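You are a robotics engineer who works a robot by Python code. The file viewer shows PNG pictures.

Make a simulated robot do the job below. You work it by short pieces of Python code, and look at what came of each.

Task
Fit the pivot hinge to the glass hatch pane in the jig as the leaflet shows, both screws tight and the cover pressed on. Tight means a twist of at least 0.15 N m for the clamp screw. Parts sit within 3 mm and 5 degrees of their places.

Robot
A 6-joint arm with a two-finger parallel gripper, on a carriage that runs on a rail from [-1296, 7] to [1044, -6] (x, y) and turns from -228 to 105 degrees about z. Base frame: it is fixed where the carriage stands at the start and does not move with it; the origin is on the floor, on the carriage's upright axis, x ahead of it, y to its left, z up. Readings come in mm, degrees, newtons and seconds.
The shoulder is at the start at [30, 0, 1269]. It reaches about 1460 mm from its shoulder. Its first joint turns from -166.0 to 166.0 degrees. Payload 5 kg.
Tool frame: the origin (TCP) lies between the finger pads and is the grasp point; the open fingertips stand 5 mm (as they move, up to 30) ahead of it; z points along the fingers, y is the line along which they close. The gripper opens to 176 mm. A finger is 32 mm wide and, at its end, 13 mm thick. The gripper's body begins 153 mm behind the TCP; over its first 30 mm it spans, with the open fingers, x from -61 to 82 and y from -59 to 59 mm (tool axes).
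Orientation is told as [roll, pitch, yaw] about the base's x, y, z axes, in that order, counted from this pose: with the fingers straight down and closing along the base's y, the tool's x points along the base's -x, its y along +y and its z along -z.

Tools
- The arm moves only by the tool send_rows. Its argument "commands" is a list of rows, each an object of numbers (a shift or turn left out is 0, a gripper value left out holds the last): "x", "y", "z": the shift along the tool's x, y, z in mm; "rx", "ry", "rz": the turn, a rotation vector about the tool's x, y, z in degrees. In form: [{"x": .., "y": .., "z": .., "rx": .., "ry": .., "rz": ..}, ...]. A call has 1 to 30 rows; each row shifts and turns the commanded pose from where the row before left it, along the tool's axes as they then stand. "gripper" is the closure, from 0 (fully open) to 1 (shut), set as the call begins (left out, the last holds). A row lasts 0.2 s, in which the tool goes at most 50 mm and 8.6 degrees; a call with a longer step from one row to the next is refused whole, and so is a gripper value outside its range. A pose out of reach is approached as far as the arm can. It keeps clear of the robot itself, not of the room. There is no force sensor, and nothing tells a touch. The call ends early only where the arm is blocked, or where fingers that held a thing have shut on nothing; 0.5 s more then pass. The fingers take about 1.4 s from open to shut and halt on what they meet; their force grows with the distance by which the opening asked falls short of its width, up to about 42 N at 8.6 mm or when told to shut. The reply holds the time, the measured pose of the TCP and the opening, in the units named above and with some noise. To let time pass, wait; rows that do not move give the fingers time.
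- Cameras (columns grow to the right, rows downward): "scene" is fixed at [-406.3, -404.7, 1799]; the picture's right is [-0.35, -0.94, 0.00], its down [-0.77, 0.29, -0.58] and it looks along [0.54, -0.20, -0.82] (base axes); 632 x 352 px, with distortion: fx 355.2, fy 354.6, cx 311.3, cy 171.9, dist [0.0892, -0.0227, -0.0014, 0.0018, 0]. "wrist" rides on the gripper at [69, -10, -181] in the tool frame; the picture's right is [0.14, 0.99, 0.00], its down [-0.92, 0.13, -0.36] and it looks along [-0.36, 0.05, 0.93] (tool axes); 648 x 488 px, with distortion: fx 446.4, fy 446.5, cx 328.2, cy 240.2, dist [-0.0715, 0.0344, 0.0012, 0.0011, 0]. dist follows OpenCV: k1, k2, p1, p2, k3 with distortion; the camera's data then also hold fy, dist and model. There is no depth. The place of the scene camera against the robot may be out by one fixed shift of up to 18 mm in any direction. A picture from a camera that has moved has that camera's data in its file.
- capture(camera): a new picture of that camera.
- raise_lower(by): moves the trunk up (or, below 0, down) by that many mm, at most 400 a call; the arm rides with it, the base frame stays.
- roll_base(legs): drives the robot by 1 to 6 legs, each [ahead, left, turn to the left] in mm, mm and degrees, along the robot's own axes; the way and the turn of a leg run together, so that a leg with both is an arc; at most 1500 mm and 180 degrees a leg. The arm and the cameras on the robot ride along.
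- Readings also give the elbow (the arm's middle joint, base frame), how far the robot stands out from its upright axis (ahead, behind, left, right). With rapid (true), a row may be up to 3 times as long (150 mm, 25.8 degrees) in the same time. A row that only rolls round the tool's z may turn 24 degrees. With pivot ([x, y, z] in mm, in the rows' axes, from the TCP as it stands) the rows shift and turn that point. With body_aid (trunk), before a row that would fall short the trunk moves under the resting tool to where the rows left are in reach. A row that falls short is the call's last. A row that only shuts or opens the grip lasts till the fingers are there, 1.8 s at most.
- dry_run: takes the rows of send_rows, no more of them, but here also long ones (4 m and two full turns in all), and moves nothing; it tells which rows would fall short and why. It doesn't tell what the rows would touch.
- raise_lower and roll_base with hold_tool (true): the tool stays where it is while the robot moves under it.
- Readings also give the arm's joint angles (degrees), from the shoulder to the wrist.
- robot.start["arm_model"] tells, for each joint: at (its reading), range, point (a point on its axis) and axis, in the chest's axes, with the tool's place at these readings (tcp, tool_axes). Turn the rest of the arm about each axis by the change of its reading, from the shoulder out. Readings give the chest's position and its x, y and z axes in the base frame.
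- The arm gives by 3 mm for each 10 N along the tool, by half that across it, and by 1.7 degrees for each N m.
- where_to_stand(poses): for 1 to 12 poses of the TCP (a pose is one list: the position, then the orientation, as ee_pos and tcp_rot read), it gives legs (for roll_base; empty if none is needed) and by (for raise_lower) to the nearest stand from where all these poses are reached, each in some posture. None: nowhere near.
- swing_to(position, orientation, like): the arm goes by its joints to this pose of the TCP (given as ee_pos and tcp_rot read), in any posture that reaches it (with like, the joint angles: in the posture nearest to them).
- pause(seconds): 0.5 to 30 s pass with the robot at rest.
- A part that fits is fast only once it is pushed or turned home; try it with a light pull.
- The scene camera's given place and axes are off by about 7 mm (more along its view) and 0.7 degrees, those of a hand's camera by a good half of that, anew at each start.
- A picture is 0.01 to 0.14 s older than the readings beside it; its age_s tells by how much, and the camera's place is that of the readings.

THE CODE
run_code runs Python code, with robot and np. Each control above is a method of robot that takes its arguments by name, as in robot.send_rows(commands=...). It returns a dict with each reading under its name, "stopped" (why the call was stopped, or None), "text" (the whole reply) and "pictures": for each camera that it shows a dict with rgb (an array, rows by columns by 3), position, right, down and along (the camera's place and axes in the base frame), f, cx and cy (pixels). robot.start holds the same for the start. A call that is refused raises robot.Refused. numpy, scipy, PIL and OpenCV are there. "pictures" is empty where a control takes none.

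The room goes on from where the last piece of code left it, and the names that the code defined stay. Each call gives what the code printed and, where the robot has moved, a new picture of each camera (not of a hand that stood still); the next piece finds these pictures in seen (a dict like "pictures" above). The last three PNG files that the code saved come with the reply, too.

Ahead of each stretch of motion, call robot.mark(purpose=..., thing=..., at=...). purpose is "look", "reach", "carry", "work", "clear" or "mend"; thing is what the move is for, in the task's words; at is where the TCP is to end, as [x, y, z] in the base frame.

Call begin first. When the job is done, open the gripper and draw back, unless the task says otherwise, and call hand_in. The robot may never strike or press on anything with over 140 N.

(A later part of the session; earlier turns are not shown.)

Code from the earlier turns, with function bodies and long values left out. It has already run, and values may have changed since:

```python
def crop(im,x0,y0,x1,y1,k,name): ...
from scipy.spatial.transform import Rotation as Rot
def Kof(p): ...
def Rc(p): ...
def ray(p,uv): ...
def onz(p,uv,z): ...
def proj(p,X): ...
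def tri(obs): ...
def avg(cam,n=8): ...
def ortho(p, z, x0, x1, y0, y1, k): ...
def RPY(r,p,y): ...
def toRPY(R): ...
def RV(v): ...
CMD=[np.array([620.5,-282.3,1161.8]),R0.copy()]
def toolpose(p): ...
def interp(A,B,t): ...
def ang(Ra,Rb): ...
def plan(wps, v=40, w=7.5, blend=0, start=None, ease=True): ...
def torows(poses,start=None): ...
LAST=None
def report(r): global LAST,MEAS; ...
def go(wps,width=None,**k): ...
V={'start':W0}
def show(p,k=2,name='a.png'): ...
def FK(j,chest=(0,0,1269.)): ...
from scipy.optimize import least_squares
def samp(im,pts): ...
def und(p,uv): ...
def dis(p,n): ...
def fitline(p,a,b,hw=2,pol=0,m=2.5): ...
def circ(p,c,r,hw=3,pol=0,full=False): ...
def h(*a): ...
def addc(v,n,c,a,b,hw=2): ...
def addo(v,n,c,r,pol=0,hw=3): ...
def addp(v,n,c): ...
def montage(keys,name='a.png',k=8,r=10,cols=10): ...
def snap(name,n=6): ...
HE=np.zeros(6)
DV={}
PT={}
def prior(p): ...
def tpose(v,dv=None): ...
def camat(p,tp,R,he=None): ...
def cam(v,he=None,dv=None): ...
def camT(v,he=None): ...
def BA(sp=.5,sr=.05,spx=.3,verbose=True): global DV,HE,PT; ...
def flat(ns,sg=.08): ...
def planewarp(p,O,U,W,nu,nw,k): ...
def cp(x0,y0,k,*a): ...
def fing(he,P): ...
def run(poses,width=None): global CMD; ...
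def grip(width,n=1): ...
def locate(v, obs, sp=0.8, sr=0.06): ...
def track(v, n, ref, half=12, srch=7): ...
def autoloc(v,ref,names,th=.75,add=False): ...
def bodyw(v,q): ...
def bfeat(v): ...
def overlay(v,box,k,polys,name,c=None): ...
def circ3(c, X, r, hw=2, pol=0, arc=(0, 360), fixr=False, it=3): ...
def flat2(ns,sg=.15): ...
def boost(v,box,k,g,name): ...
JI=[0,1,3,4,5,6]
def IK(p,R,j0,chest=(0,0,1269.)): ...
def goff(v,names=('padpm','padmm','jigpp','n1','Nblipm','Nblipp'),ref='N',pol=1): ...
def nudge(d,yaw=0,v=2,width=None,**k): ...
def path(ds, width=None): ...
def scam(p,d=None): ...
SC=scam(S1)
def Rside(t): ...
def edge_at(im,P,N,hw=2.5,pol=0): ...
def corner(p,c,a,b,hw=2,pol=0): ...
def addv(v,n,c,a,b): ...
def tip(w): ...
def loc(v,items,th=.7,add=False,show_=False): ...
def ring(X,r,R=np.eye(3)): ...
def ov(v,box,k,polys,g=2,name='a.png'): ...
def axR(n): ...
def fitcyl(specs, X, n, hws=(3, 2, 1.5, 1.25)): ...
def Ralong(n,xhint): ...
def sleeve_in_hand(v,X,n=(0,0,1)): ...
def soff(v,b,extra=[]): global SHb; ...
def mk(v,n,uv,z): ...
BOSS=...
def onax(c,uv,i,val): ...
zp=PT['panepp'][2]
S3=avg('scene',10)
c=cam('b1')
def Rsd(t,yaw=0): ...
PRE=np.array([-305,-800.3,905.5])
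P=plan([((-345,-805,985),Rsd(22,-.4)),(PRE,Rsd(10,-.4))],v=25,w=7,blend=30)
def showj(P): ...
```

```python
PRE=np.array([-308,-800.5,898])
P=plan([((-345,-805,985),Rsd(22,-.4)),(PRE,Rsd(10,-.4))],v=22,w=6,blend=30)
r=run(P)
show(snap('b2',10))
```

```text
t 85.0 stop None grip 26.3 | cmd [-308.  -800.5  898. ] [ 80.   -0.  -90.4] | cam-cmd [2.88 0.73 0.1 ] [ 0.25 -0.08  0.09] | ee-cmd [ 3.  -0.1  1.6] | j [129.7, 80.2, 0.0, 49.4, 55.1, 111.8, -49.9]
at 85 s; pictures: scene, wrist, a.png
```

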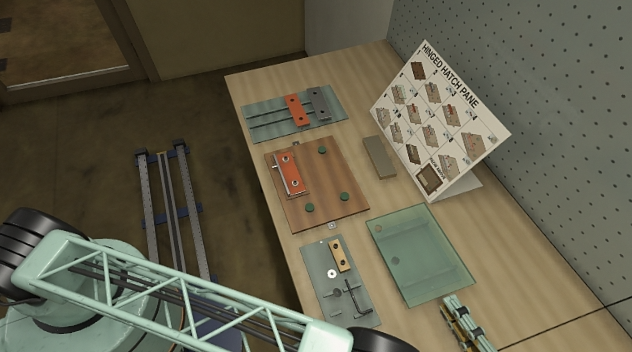

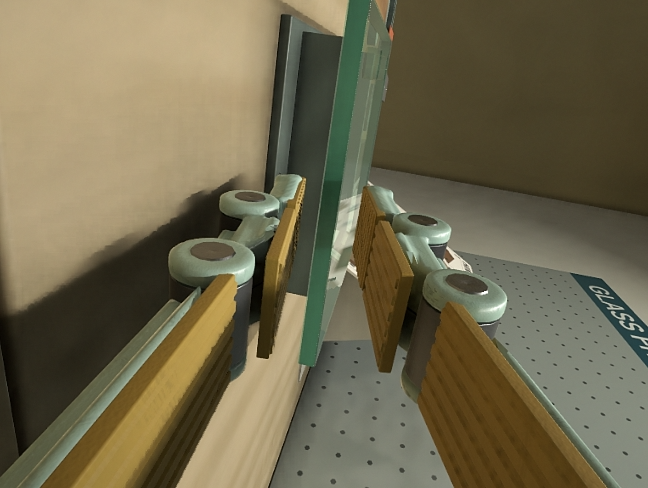

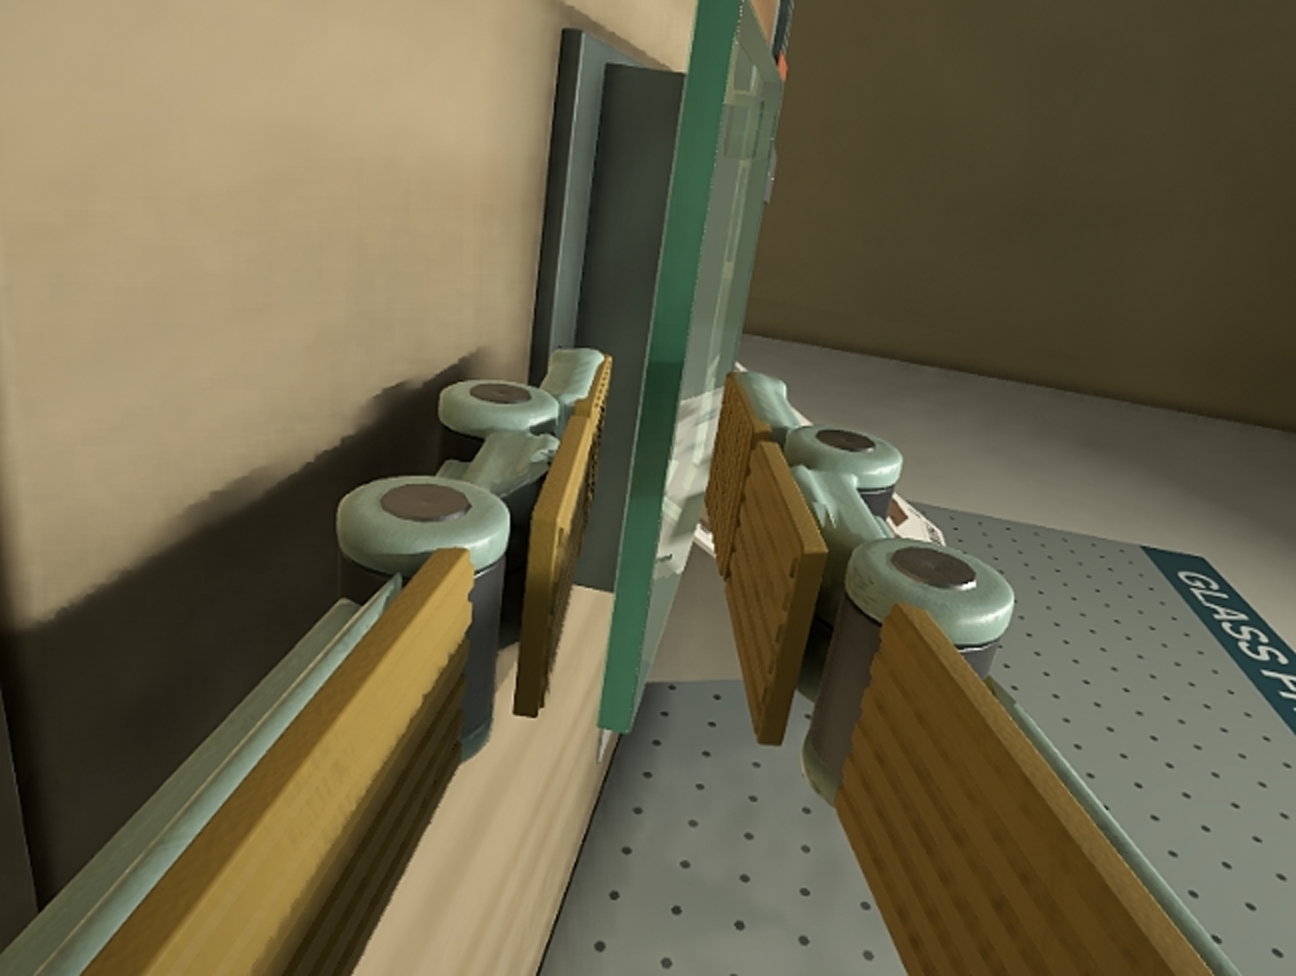

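```python
c=cam('b2')
for nm,a,b in [('bottom',(697,5),(598,726)),('top',(742,5),(629,731))]:
    L=fitline(V['b2'],*h(a,b),hw=2.5)
    for y in(-.45,0,.25):
        n=np.array([-(L[2]+L[1]*y)/L[0],y]);print(nm,onax(c,dis(c,n)[0],0,-265.3))
print([onax(c,u,0,-265.8) for u in h((598,727),(629,732))],[onax(c,u,0,-238.7) for u in h((563,28),(583,29))],onax(c,h((607,63))[0],0,-213.5))
crop(V['b2']['rgb'],330,0,410,110,10,'a.png')
```

```text
bottom [-265.3  -726.06  886.53]
bottom [-265.3  -819.93  886.92]
bottom [-265.3  -887.93  887.21]
top [-265.3  -724.85  895.87]
top [-265.3  -818.    896.38]
top [-265.3  -885.46  896.75]
[array([-265.8 , -895.64,  887.72]), array([-265.8 , -894.98,  896.72])] [array([-238.7 , -715.3 ,  850.93]), array([-238.7 , -714.95,  856.02])] [-213.5  -720.38  857.14]
at 85 s; pictures: a.png
```

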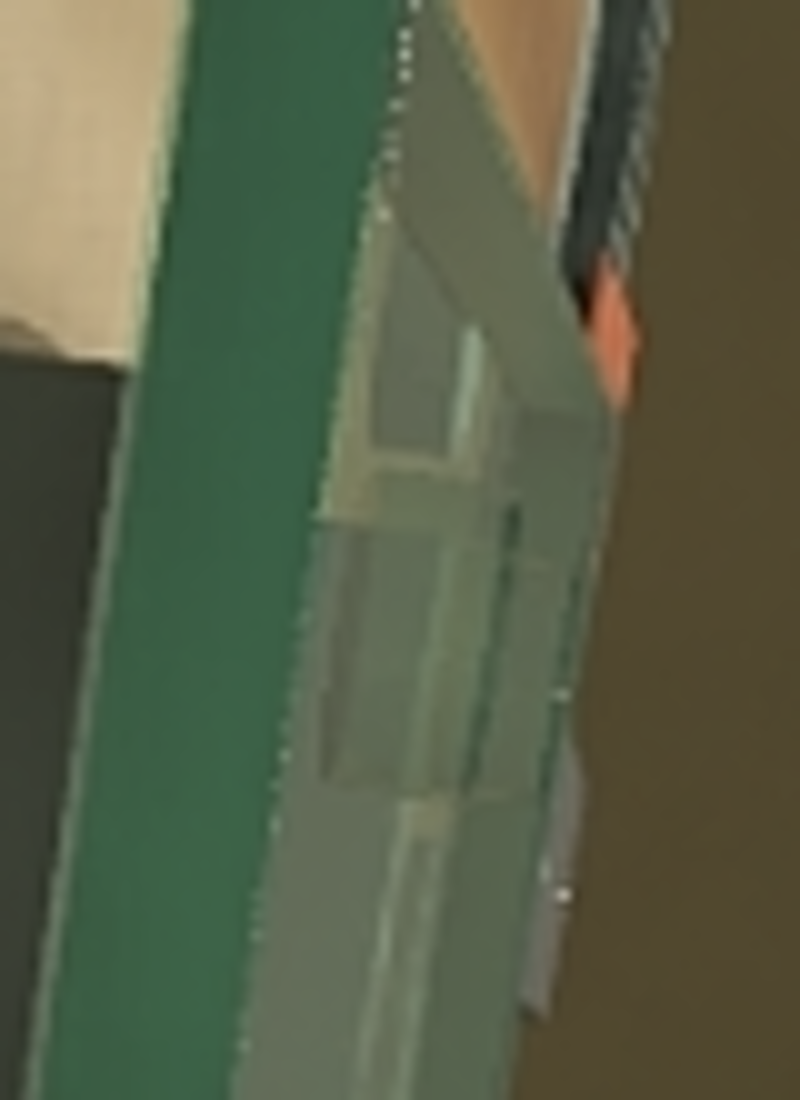

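```python
r=go([((-252.5,-800.8,893.0),Rsd(10,-.4))],v=12)
show(snap('b3',8))
def edgeT(v,a,b,zt):
    c=camT(v);L=fitline(V[v],*h(a,b),hw=3);return [onax(c,dis(c,np.array([-(L[2]+L[1]*y)/L[0],y]))[0],2,zt).round(2) for y in(-.45,0,.25)]
```

```text
t 86.6 stop None grip 26.3 | cmd [-252.5 -800.8  893. ] [ 80.   -0.  -90.4] | cam-cmd [ 2.79  2.22 -1.52] [ 0.35 -0.05 -0.05] | ee-cmd [ 1.2  0.6 -0.2] | j [127.3, 77.0, 0.0, 58.9, 55.3, 106.7, -54.3]
at 87 s; pictures: scene, wrist, a.png
```

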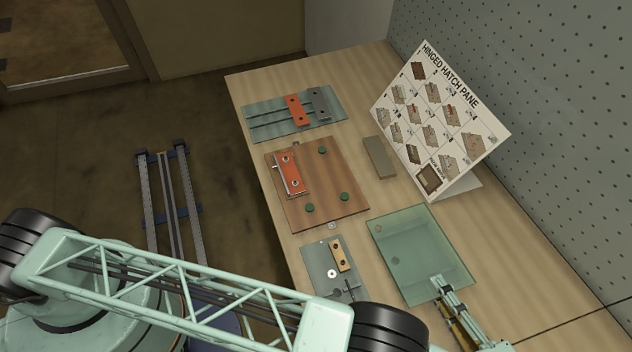

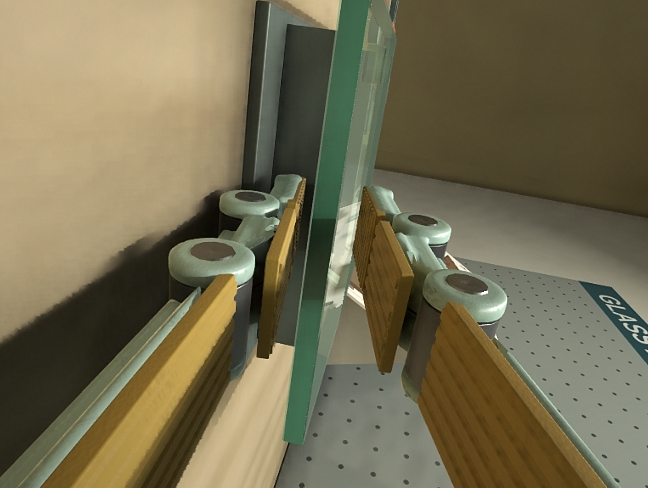

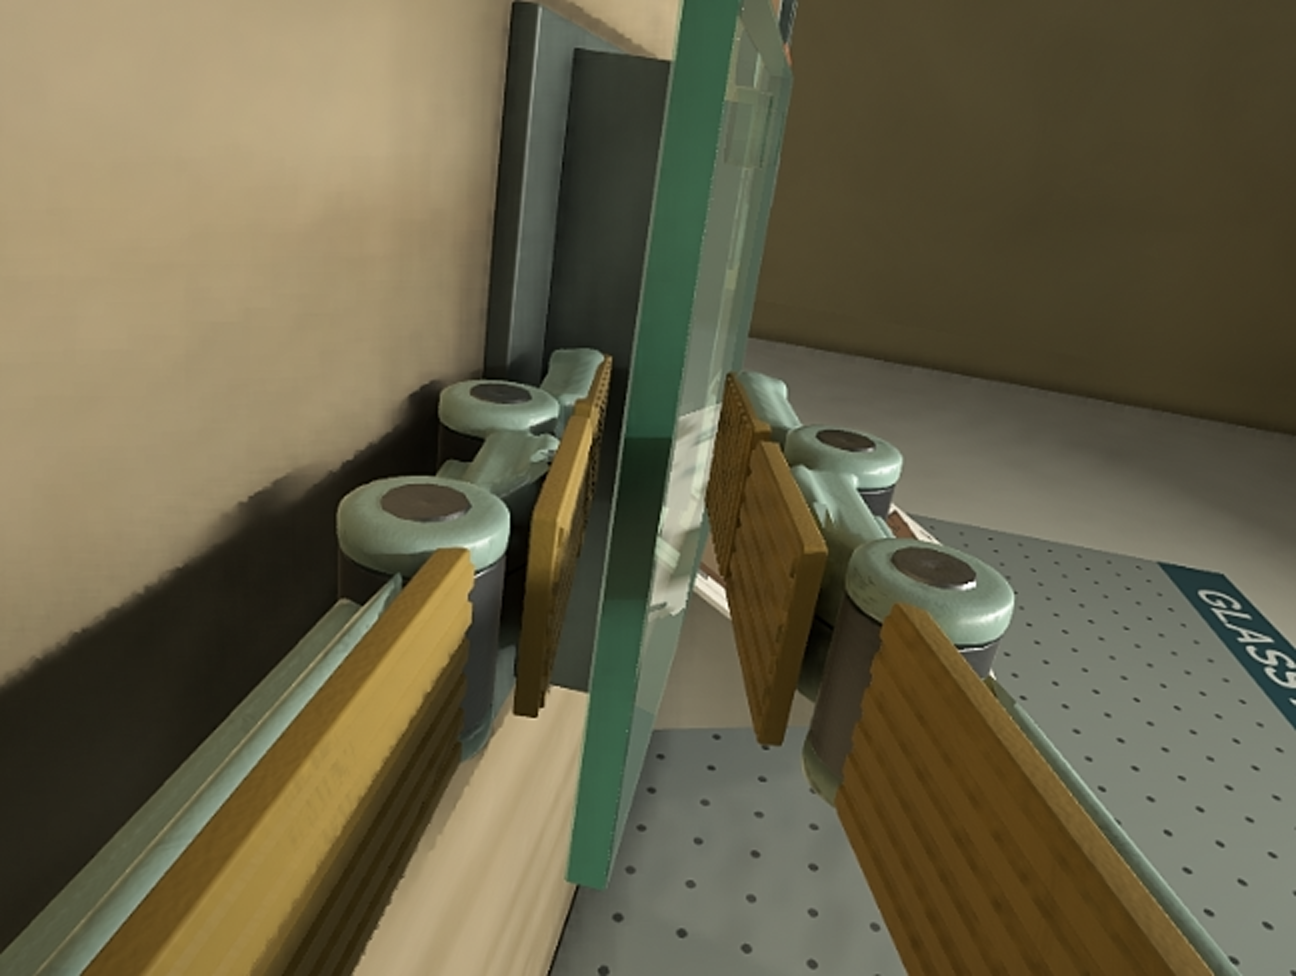

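```python
r=path([(0,-.3,2),(0,-.6,5),(.2,-.6,9),(.6,-.6,15),(1.2,-.6,22),(1.8,-.6,28),(2.2,-.6,30.5)])
r=path([(.6,0,.5)]*3,width=0)
show(snap('b4',8))
```

```text
t 88.4 stop None grip 26.3 | cmd [-250.3 -801.4  923.5] [ 80.   -0.  -90.4] | cam-cmd [ 2.06  2.37 -2.29] [ 0.22  0.03 -0.05] | ee-cmd [ 2.   1.9 -1.5] | j [127.2, 74.7, 0.0, 60.4, 55.5, 107.0, -53.7]
t 89.6 stop None grip 9.9 | cmd [-249.7 -801.4  924. ] [ 80.   -0.  -90.4] | cam-cmd [ 1.47 -0.19 -3.18] [0.22 0.12 0.15] | ee-cmd [ 1.9 -0.2 -2.7] | j [127.2, 74.9, 0.0, 60.1, 55.5, 107.2, -53.6]
at 90 s; pictures: scene, wrist, a.png
```

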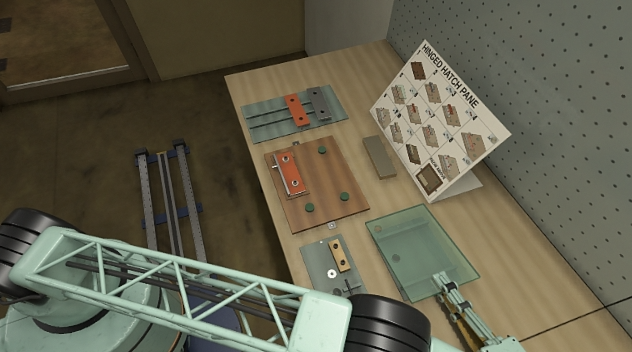

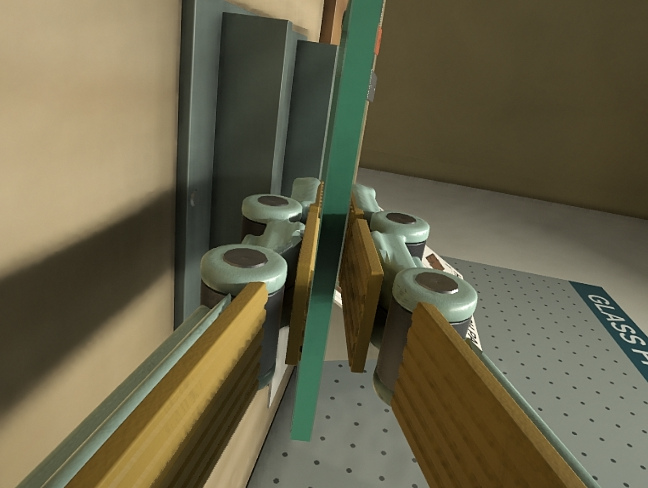

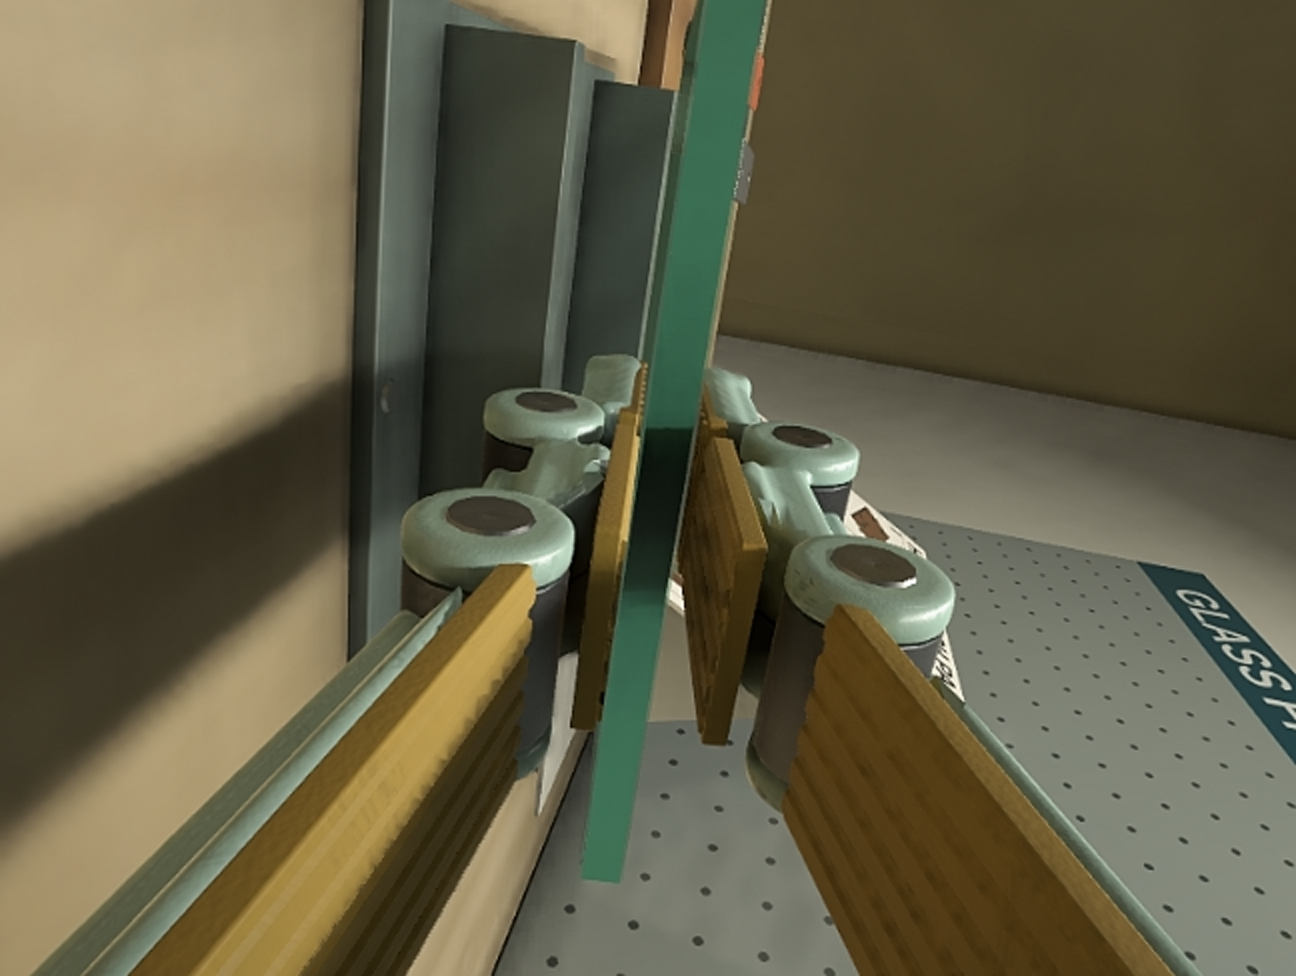

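```python
SS={'b4':avg('scene',10)}
robot.mark(purpose='carry',thing='glass pane',at=[86,-633,893])
r=nudge([0,0,32],v=5)
show(snap('b5',8));SS['b5']=avg('scene',10)
```

```text
t 91.8 stop None grip 9.9 | cmd [-249.7 -801.4  956. ] [ 80.   -0.  -90.4] | cam-cmd [ 1.76  0.64 -2.43] [ 0.41  0.77 -0.22] | ee-cmd [ 0.8  0.8 -2.9] | j [127.2, 72.2, 0.0, 61.9, 55.5, 107.1, -52.7]
at 92 s; pictures: scene, wrist, a.png
```

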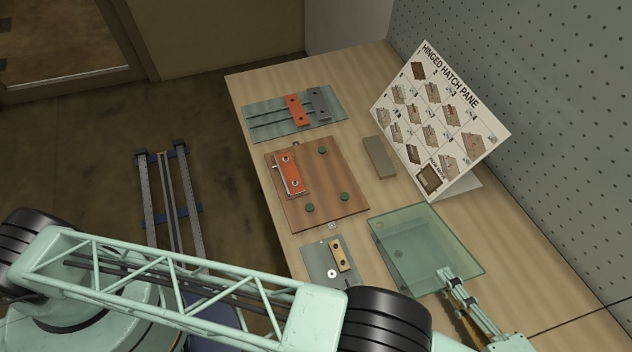

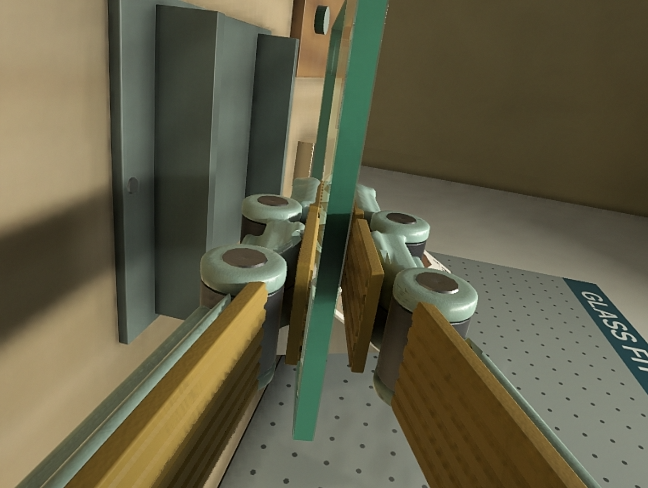

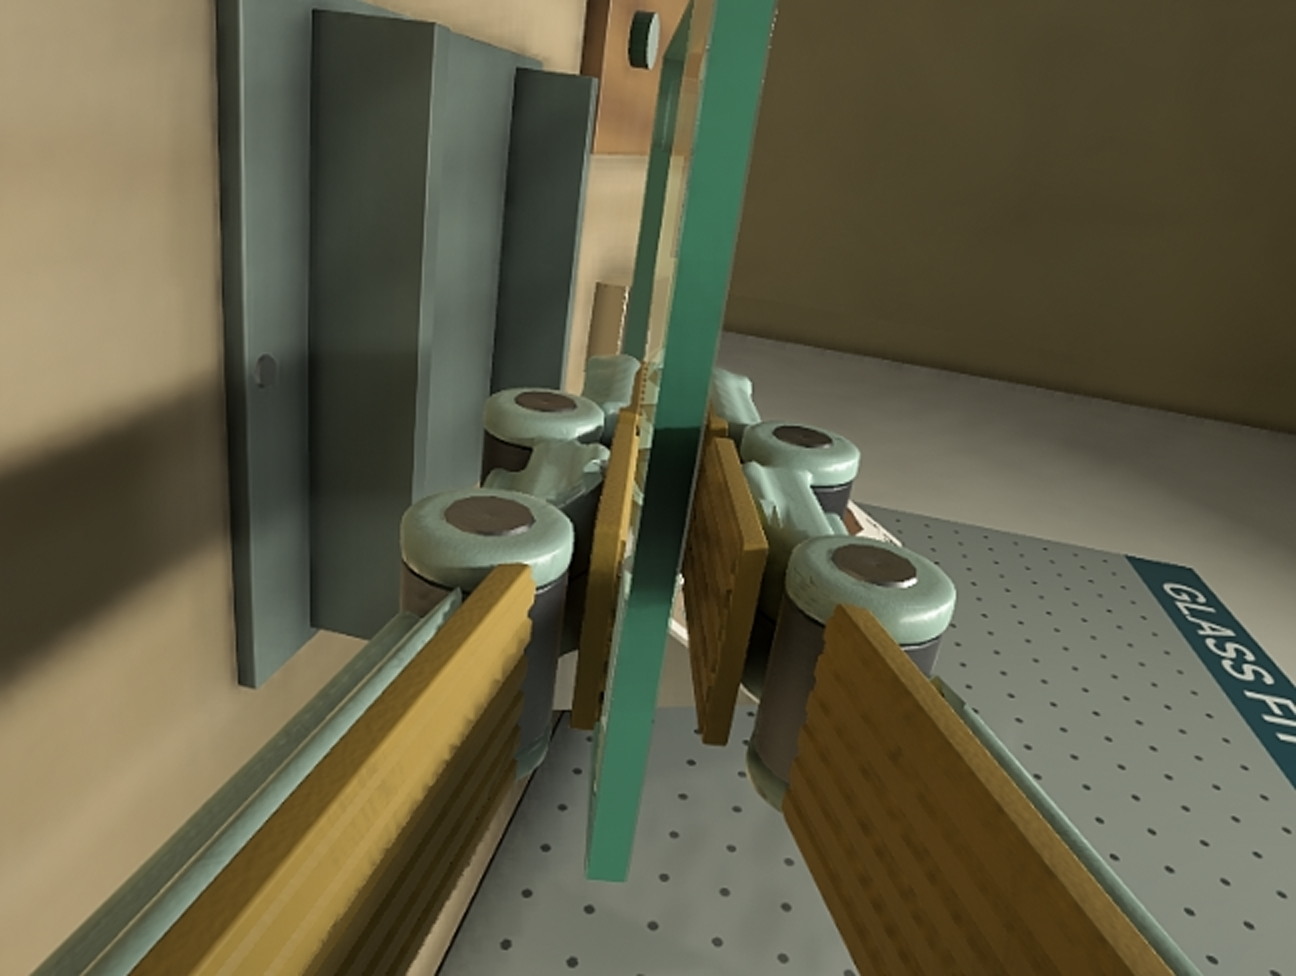

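```python
PL,PW,PH=249.7,94.9,9.6
HOLES=np.array([[117.6,PW-24.75,0],[217.65,PW-24.75,0]])
def fitedges(specs,p0,R0_,hws=(4,2.5,1.5),prior=(20,20,20,5,5,5),verbose=True):
    # specs: (camera, A, B, weight, pol) with A,B in the object's frame
    x=np.zeros(6)
    def W(X,x): return (np.atleast_2d(X)@R0_.T)@RV(x[3:]).T+p0+x[:3]
    for hw in hws:
        data=[]
        for c,A,B,wt,pol in specs:
            A=np.array(A,float);B=np.array(B,float);ua,ub=proj(c,W([A,B],x));n=int(np.clip(np.linalg.norm(ub-ua)/1.5,5,40))
            X=A+(B-A)*np.linspace(0,1,n)[:,None];P=proj(c,W(X,x));t=proj(c,W(X+(B-A)*1e-3,x))-P;nn=np.c_[t[:,1],-t[:,0]];nn/=np.linalg.norm(nn,axis=1)[:,None]
            keep=[];E=[]
            for i in range(n):
                if not(2<P[i,0]<c['rgb'].shape[1]-3 and 2<P[i,1]<c['rgb'].shape[0]-3): continue
                x0,y0=np.maximum(P[i].astype(int)-10,0);e,w=edge_at(c['rgb'][y0:y0+22,x0:x0+22],P[i:i+1]-[x0,y0],nn[i:i+1],hw,pol)
                if len(e): keep.append(i);E.append(e[0]+[x0,y0])
            if keep: data.append((c,X[keep],np.array(E),nn[keep],wt/np.sqrt(len(keep))*3))
        def res(x): return [((proj(c,W(X,x))-E)*nn).sum(1) for c,X,E,nn,wt in data]
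        def f(x):
            return np.concatenate([np.sign(r)*np.sqrt(np.log1p((r/.4)**2))*d[4] for r,d in zip(res(x),data)]+[x/prior])
        x=least_squares(f,x).x
    if verbose: print('edge res',[round(float(np.median(r)),2) for r in res(x)])
    return p0+x[:3],RV(x[3:])@R0_
def boxedges(p,R,L=(0,PL),Wd=(-PW,PW),Hh=(0,PH)):
    out=[]
    for z in Hh: out.append(np.array([[L[0],Wd[0],z],[L[1],Wd[0],z],[L[1],Wd[1],z],[L[0],Wd[1],z]]))
    for a in L:
        for b in Wd: out.append(np.array([[a,b,Hh[0]],[a,b,Hh[1]]]))
    return [np.vstack([np.linspace(q[i],q[(i+1)%len(q)],20) for i in range(len(q))])@R.T+p for q in out]
p,R=tpose('b5');c=cam('b5')
# first guess from corners
Xm=np.array([[0,-PW,0],[0,-PW,PH],[PL,PW,0]]);uv=np.array(h((588,879),(627,882),(666,47)))
Rp0=RV([0,12,0])@RV([0,0,-.5]);pp0=p+R@[0,-4.8,-15]
o=least_squares(lambda x:np.r_[(proj(c,Xm@(RV(x[3:])@Rp0).T+pp0+x[:3])-uv).ravel(),x/[1,1,1,.3,2,1]],np.zeros(6));pp0=pp0+o.x[:3];Rp0=RV(o.x[3:])@Rp0
def wspec(c): return [(c,(0,22,0),(0,80,0),1,0),(c,(0,22,PH),(0,80,PH),1,0),(c,(0,-90,0),(0,-62,0),1,0),(c,(0,-90,PH),(0,-45,PH),1,0),(c,(0,-PW,1.5),(0,-PW,PH-1.5),1,0),(c,(PL,-15,0),(PL,90,0),1,0),(c,(150,PW,0),(PL-10,PW,0),1,0)]
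pp,Rp=fitedges(wspec(c),pp0,Rp0,hws=(2.5,1.5,1.5),prior=(1,1,1,2,2,2))
def prp(pp,Rp): print('pane',pp,Rot.from_matrix(Rp).as_euler('xyz',degrees=True),'holes',HOLES@Rp.T+pp)
prp(pp,Rp);print('in tool',R.T@(pp-p))
def pol_pane(pp,Rp): return [(e,(255,0,255)) for e in boxedges(pp,Rp)]+[(ring(pp+Rp@(H+[0,0,z]),10.4,Rp),(255,255,0)) for H in HOLES for z in(0,PH)]
overlay('b5',(300,0,400,110),9,pol_pane(pp,Rp),'a.png');crop(V['b5']['rgb'],300,0,400,110,9,'b.png')
overlay(None,(355,190,500,310),8,pol_pane(pp,Rp),'c.png',c=scam(SS['b5']))
```

```text
edge res [-0.62, 0.11, 0.54, -0.15, 0.0, -0.04, -0.03]
pane [-264.5  -801.06  952.5 ] [ 0.44 12.38 -0.24] holes [[-149.23 -731.39  927.81]
 [ -51.5  -731.8   906.36]]
in tool [ -0.56  -3.82 -15.64]
at 92 s; pictures: a.png, b.png, c.png
```

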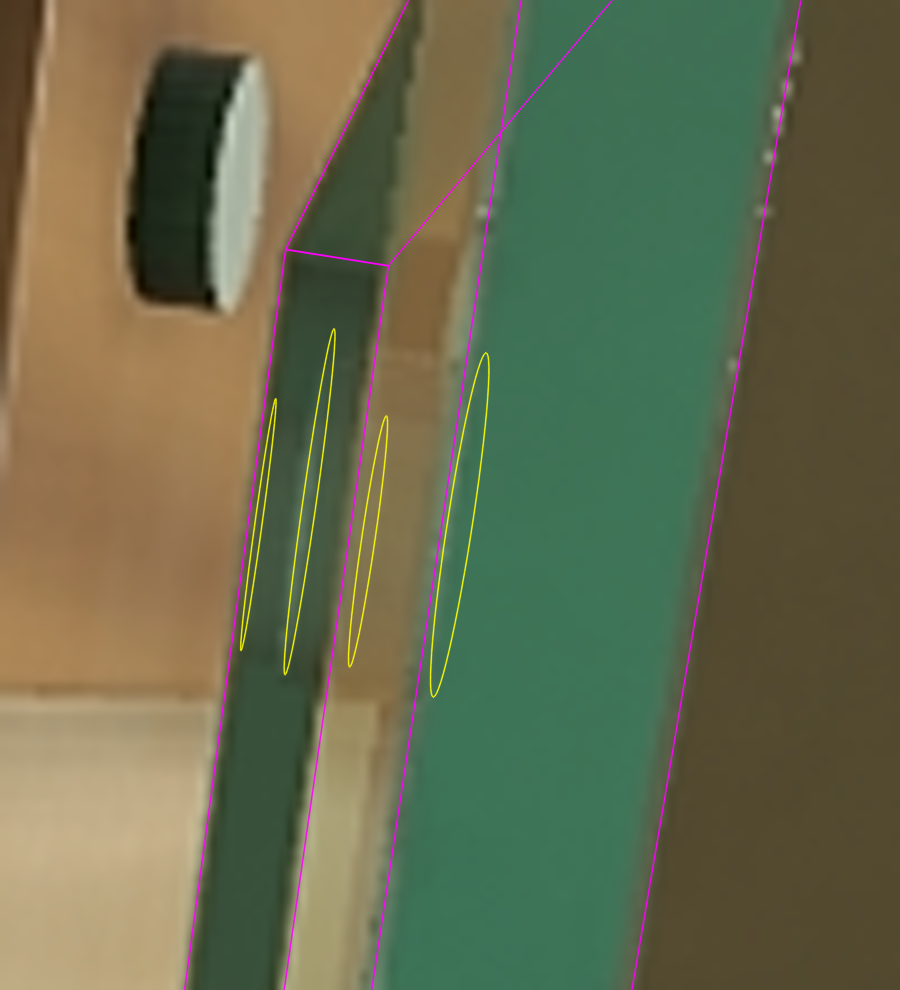

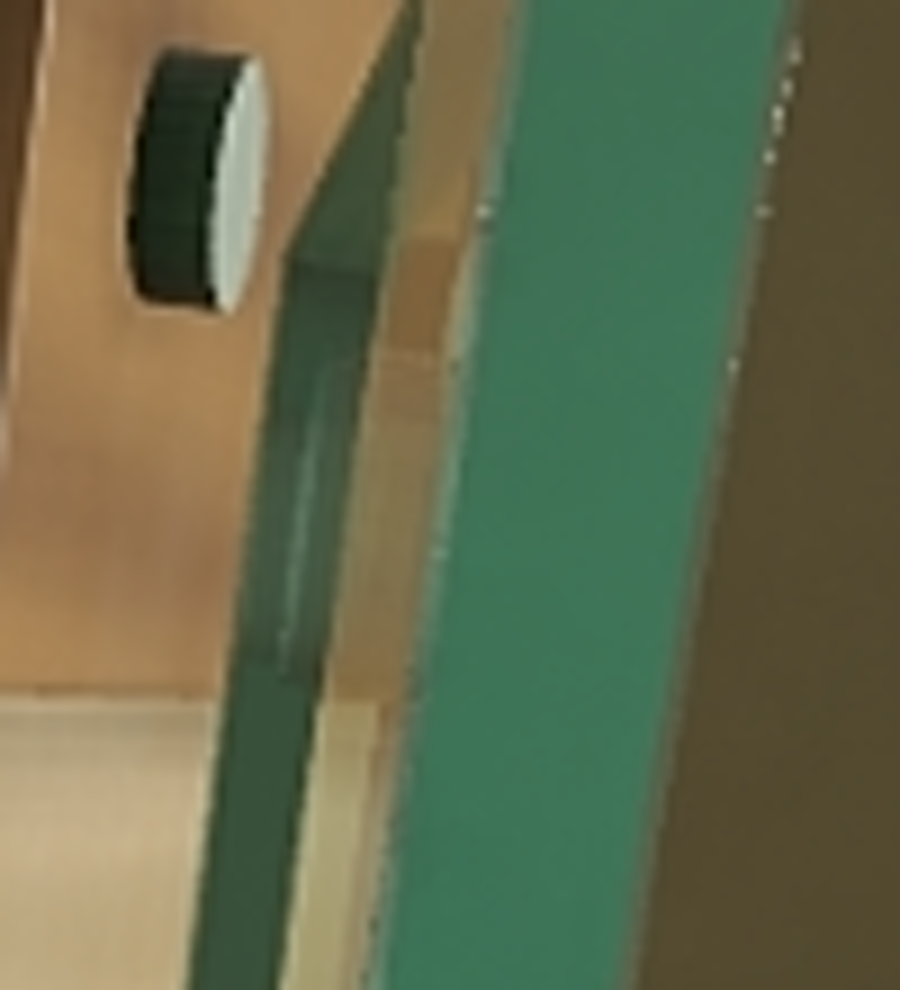

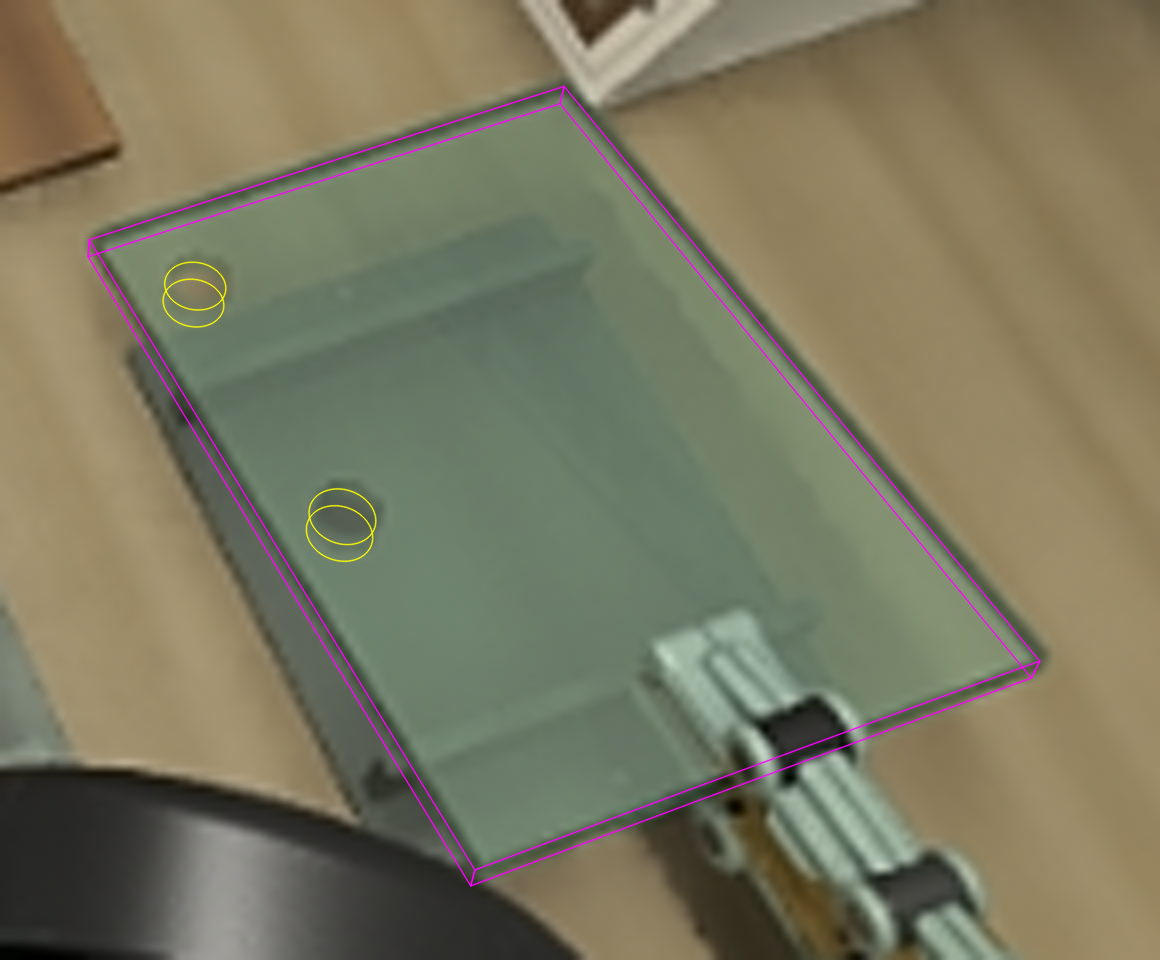

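```python
PIN=[R.T@(pp-p),R.T@Rp]
def pane_target(hole,rpy):
    # commanded pose that puts the far hole there, keeping the present sag
    Rt=Rot.from_euler('xyz',rpy,degrees=True).as_matrix();pt=np.array(hole)-Rt@HOLES[1]
    Rtool=Rt@PIN[1].T;return pt-Rtool@PIN[0],Rtool
tp,Rt=pane_target([288.1,-564.6,900],[0,11.6,-.65])
Rt=RV([-.2,-.7,.1])@Rt;print(tp,toRPY(Rt))
P=plan([(CMD[0]+[20,15,18],CMD[1]),(tp+[-15,-5,22],Rt),(tp+[0,0,1.5],Rt)],v=20,w=3,blend=25)
showj(P[::4]);r=run(P)
show(snap('b6',10));SS['b6']=avg('scene',12)
```

```text
[  90.18 -632.03  944.81] [ 80.72  -0.21 -90.84]
[127.14  71.53  63.04  55.76 107.33 -53.27] wrist [-572. -795. 1019.]
[125.36  65.92  76.92  55.64 101.74 -59.63] wrist [-509. -760. 1030.]
[122.95  62.26  88.59  56.88  96.29 -65.63] wrist [-440. -725. 1027.]
[120.15  59.48  98.72  59.2   91.48 -71.26] wrist [-371. -691. 1025.]
[116.86  57.44 107.71  62.53  87.32 -76.85] wrist [-302. -656. 1022.]
[113.45  57.55 114.14  66.4   83.98 -82.5 ] wrist [-242. -628. 1005.]
t 96.7 stop None grip 9.9 | cmd [  90.18 -632.03  946.31] [ 80.72  -0.21 -90.84] | cam-cmd [ 0.83 -0.19 -2.23] [0.07 0.09 0.15] | ee-cmd [ 0.62 -0.07 -1.31] | j [113.1, 58.1, 0.0, 114.2, 66.6, 83.6, -83.1]
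at 97 s; pictures: scene, wrist, a.png
```

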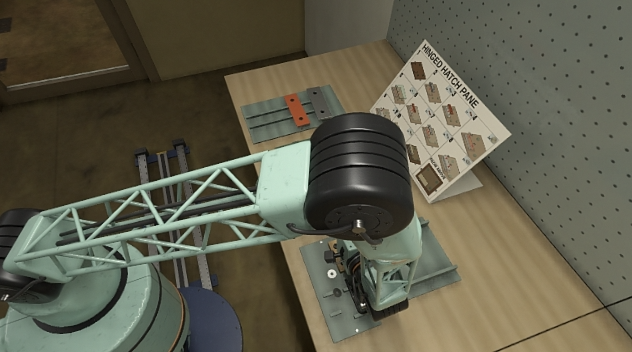

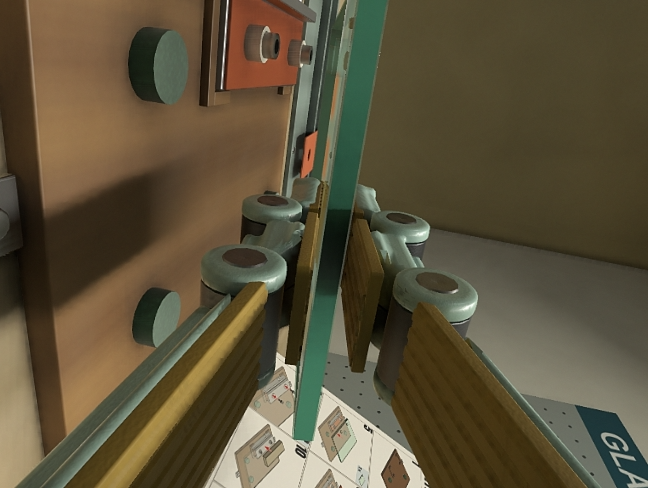

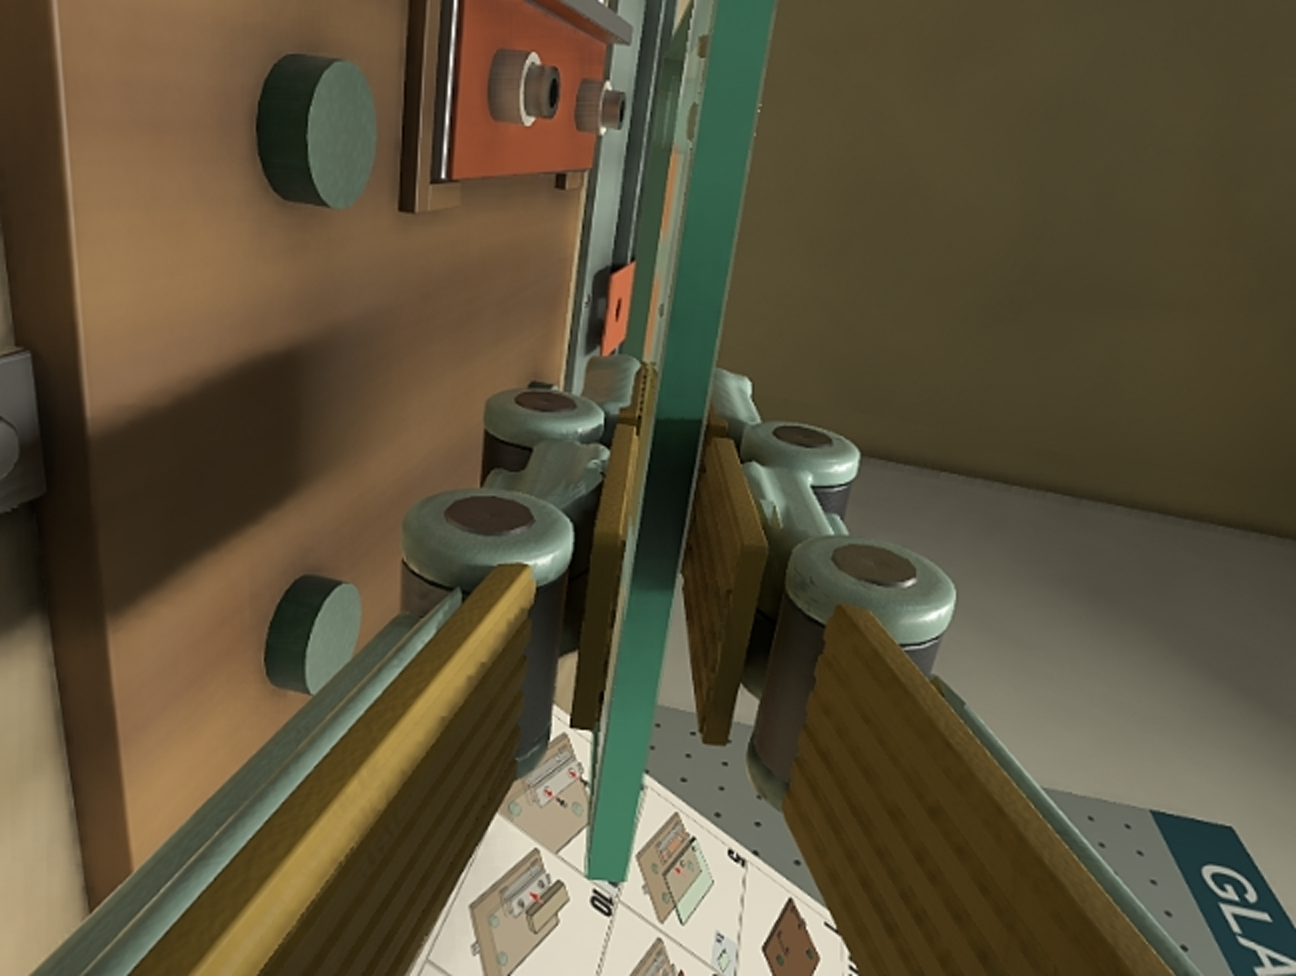

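```python
def fararc(c,X,half=100):
    d=np.array(X[:2])-c['position'][:2];a=np.degrees(np.arctan2(d[1],d[0]));return (a-half,a+half)
GRN=[1,-.6,0]
PAD={}
for n,vs in [('padmp',['a4','a5','a6','a8','V']),('padmm',['B','N','T']),('padpm',['B','N','T','H','D'])]:
    rs=[circ3(cam(v),[PT[n][0],PT[n][1],873.5],13.6,hw=2,pol=GRN,arc=fararc(cam(v),PT[n],88)) for v in vs];PAD[n]=np.mean([a[0] for a in rs],0);print(n,[(a[0][:2].round(2).tolist(),a[1]) for a in rs])
def loccirc(v,circs,sp=.8,sr=.06,hws=(4,2,1.5)):
    d=DV.get(v,np.zeros(6))
    for hw in hws:
        c=cam(v,HE,d);data=[]
        for X,r,arc,pol in circs:
            th=np.radians(np.arange(*arc,6.));D=np.c_[np.cos(th),np.sin(th),0*th];T=np.c_[-np.sin(th),np.cos(th),0*th];Q=X+D*r
            P=proj(c,Q);t=proj(c,Q+T*.01)-P;nn=np.c_[t[:,1],-t[:,0]];nn/=np.linalg.norm(nn,axis=1)[:,None];nn*=np.sign(((proj(c,Q+D*.1)-P)*nn).sum(1))[:,None]
            for i in range(len(P)):
                if not(2<P[i,0]<645 and 2<P[i,1]<485): continue
                x0,y0=np.maximum(P[i].astype(int)-10,0);e,w=edge_at(c['rgb'][y0:y0+22,x0:x0+22],P[i:i+1]-[x0,y0],nn[i:i+1],hw,pol)
                if len(e): data.append(np.r_[Q[i],e[0]+[x0,y0],nn[i]])
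        data=np.array(data)
        def f(d):
            r=((proj(cam(v,HE,d),data[:,:3])-data[:,3:5])*data[:,5:]).sum(1);return np.r_[np.sign(r)*np.sqrt(np.log1p((r/.5)**2))*.6,d/[sp,sp,sp,sr,sr,sr]]
        o=least_squares(f,d);d=o.x
    DV[v]=d;r=((proj(cam(v),data[:,:3])-data[:,3:5])*data[:,5:]).sum(1)
    print(v,'tcp',tpose(v)[0],'vs cmd',tpose(v)[0]-V[v]['cmd'][0],'d',d,'res %.2f'%np.median(np.abs(r)),len(r))
def JC(c,boss=True):
    o=[]
    for n in('padmp','padmm'):
        a=fararc(c,PAD[n],88);o+=[(PAD[n],13.6,a,GRN),(PAD[n]-[0,0,10],13.6,(a[0]+180,a[1]+180),-1)]
    if boss:
        for b in BOSS: o+=[(b,6.97,(-90,90),0),(b-[0,0,6.9],9.87,(60,120),0),(b-[0,0,6.9],9.87,(-120,-60),0)]
    return o
loccirc('b6',JC(cam('b6')))
def panefit(v,spec=wspec):
    global pp,Rp,PIN
    p,R=tpose(v);pp,Rp=fitedges(spec(cam(v)),p+R@PIN[0],R@PIN[1],hws=(2.5,1.5,1.5),prior=(1,1,1,2,2,2));prp(pp,Rp);PIN=[R.T@(pp-p),R.T@Rp];print('in tool',PIN[0],'boss-hole',BOSS-(HOLES@Rp.T+pp))
def pol_jig():
    return [(ring(PAD[n]-[0,0,z],13.6),(0,255,255)) for n in PAD for z in(0,10)]+[(ring(b-[0,0,z],r_),(0,255,255)) for b in BOSS for z,r_ in((0,6.97),(6.9,9.87),(16.4,9.87))]
panefit('b6')
overlay('b6',(120,0,400,110),6,pol_pane(pp,Rp)+pol_jig(),'a.png');crop(V['b6']['rgb'],235,0,375,100,10,'b.png')
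```

```text
padmp [([95.89, -577.94], 13.96), ([95.97, -577.87], 13.98), ([95.87, -577.92], 13.95), ([95.94, -577.88], 13.94), ([96.21, -578.04], 13.95)]
padmm [([95.64, -692.6], 13.9), ([95.97, -692.37], 13.88), ([95.99, -692.21], 13.87)]
padpm [([291.06, -693.62], 13.91), ([290.97, -693.73], 13.91), ([290.93, -693.98], 13.89), ([291.14, -693.37], 13.95), ([291.33, -693.45], 13.92)]
b6 tcp [  90.17 -632.37  946.39] vs cmd [-0.01 -0.34  0.08] d [-0.73 -0.21  1.85  0.01 -0.1  -0.04] res 0.30 198
edge res [-0.01, -1.01, -0.89, 0.37, 0.01, 0.02, -0.04]
pane [  73.07 -632.84  944.99] [-0.02 10.83  0.21] holes [[ 188.31 -562.26  922.87]
 [ 286.58 -561.9   904.08]]
in tool [ -0.68  -4.15 -16.64] boss-hole [[ -1.35  -0.79 -32.97]
 [  0.5   -2.36 -14.18]]
at 97 s; pictures: a.png, b.png
```

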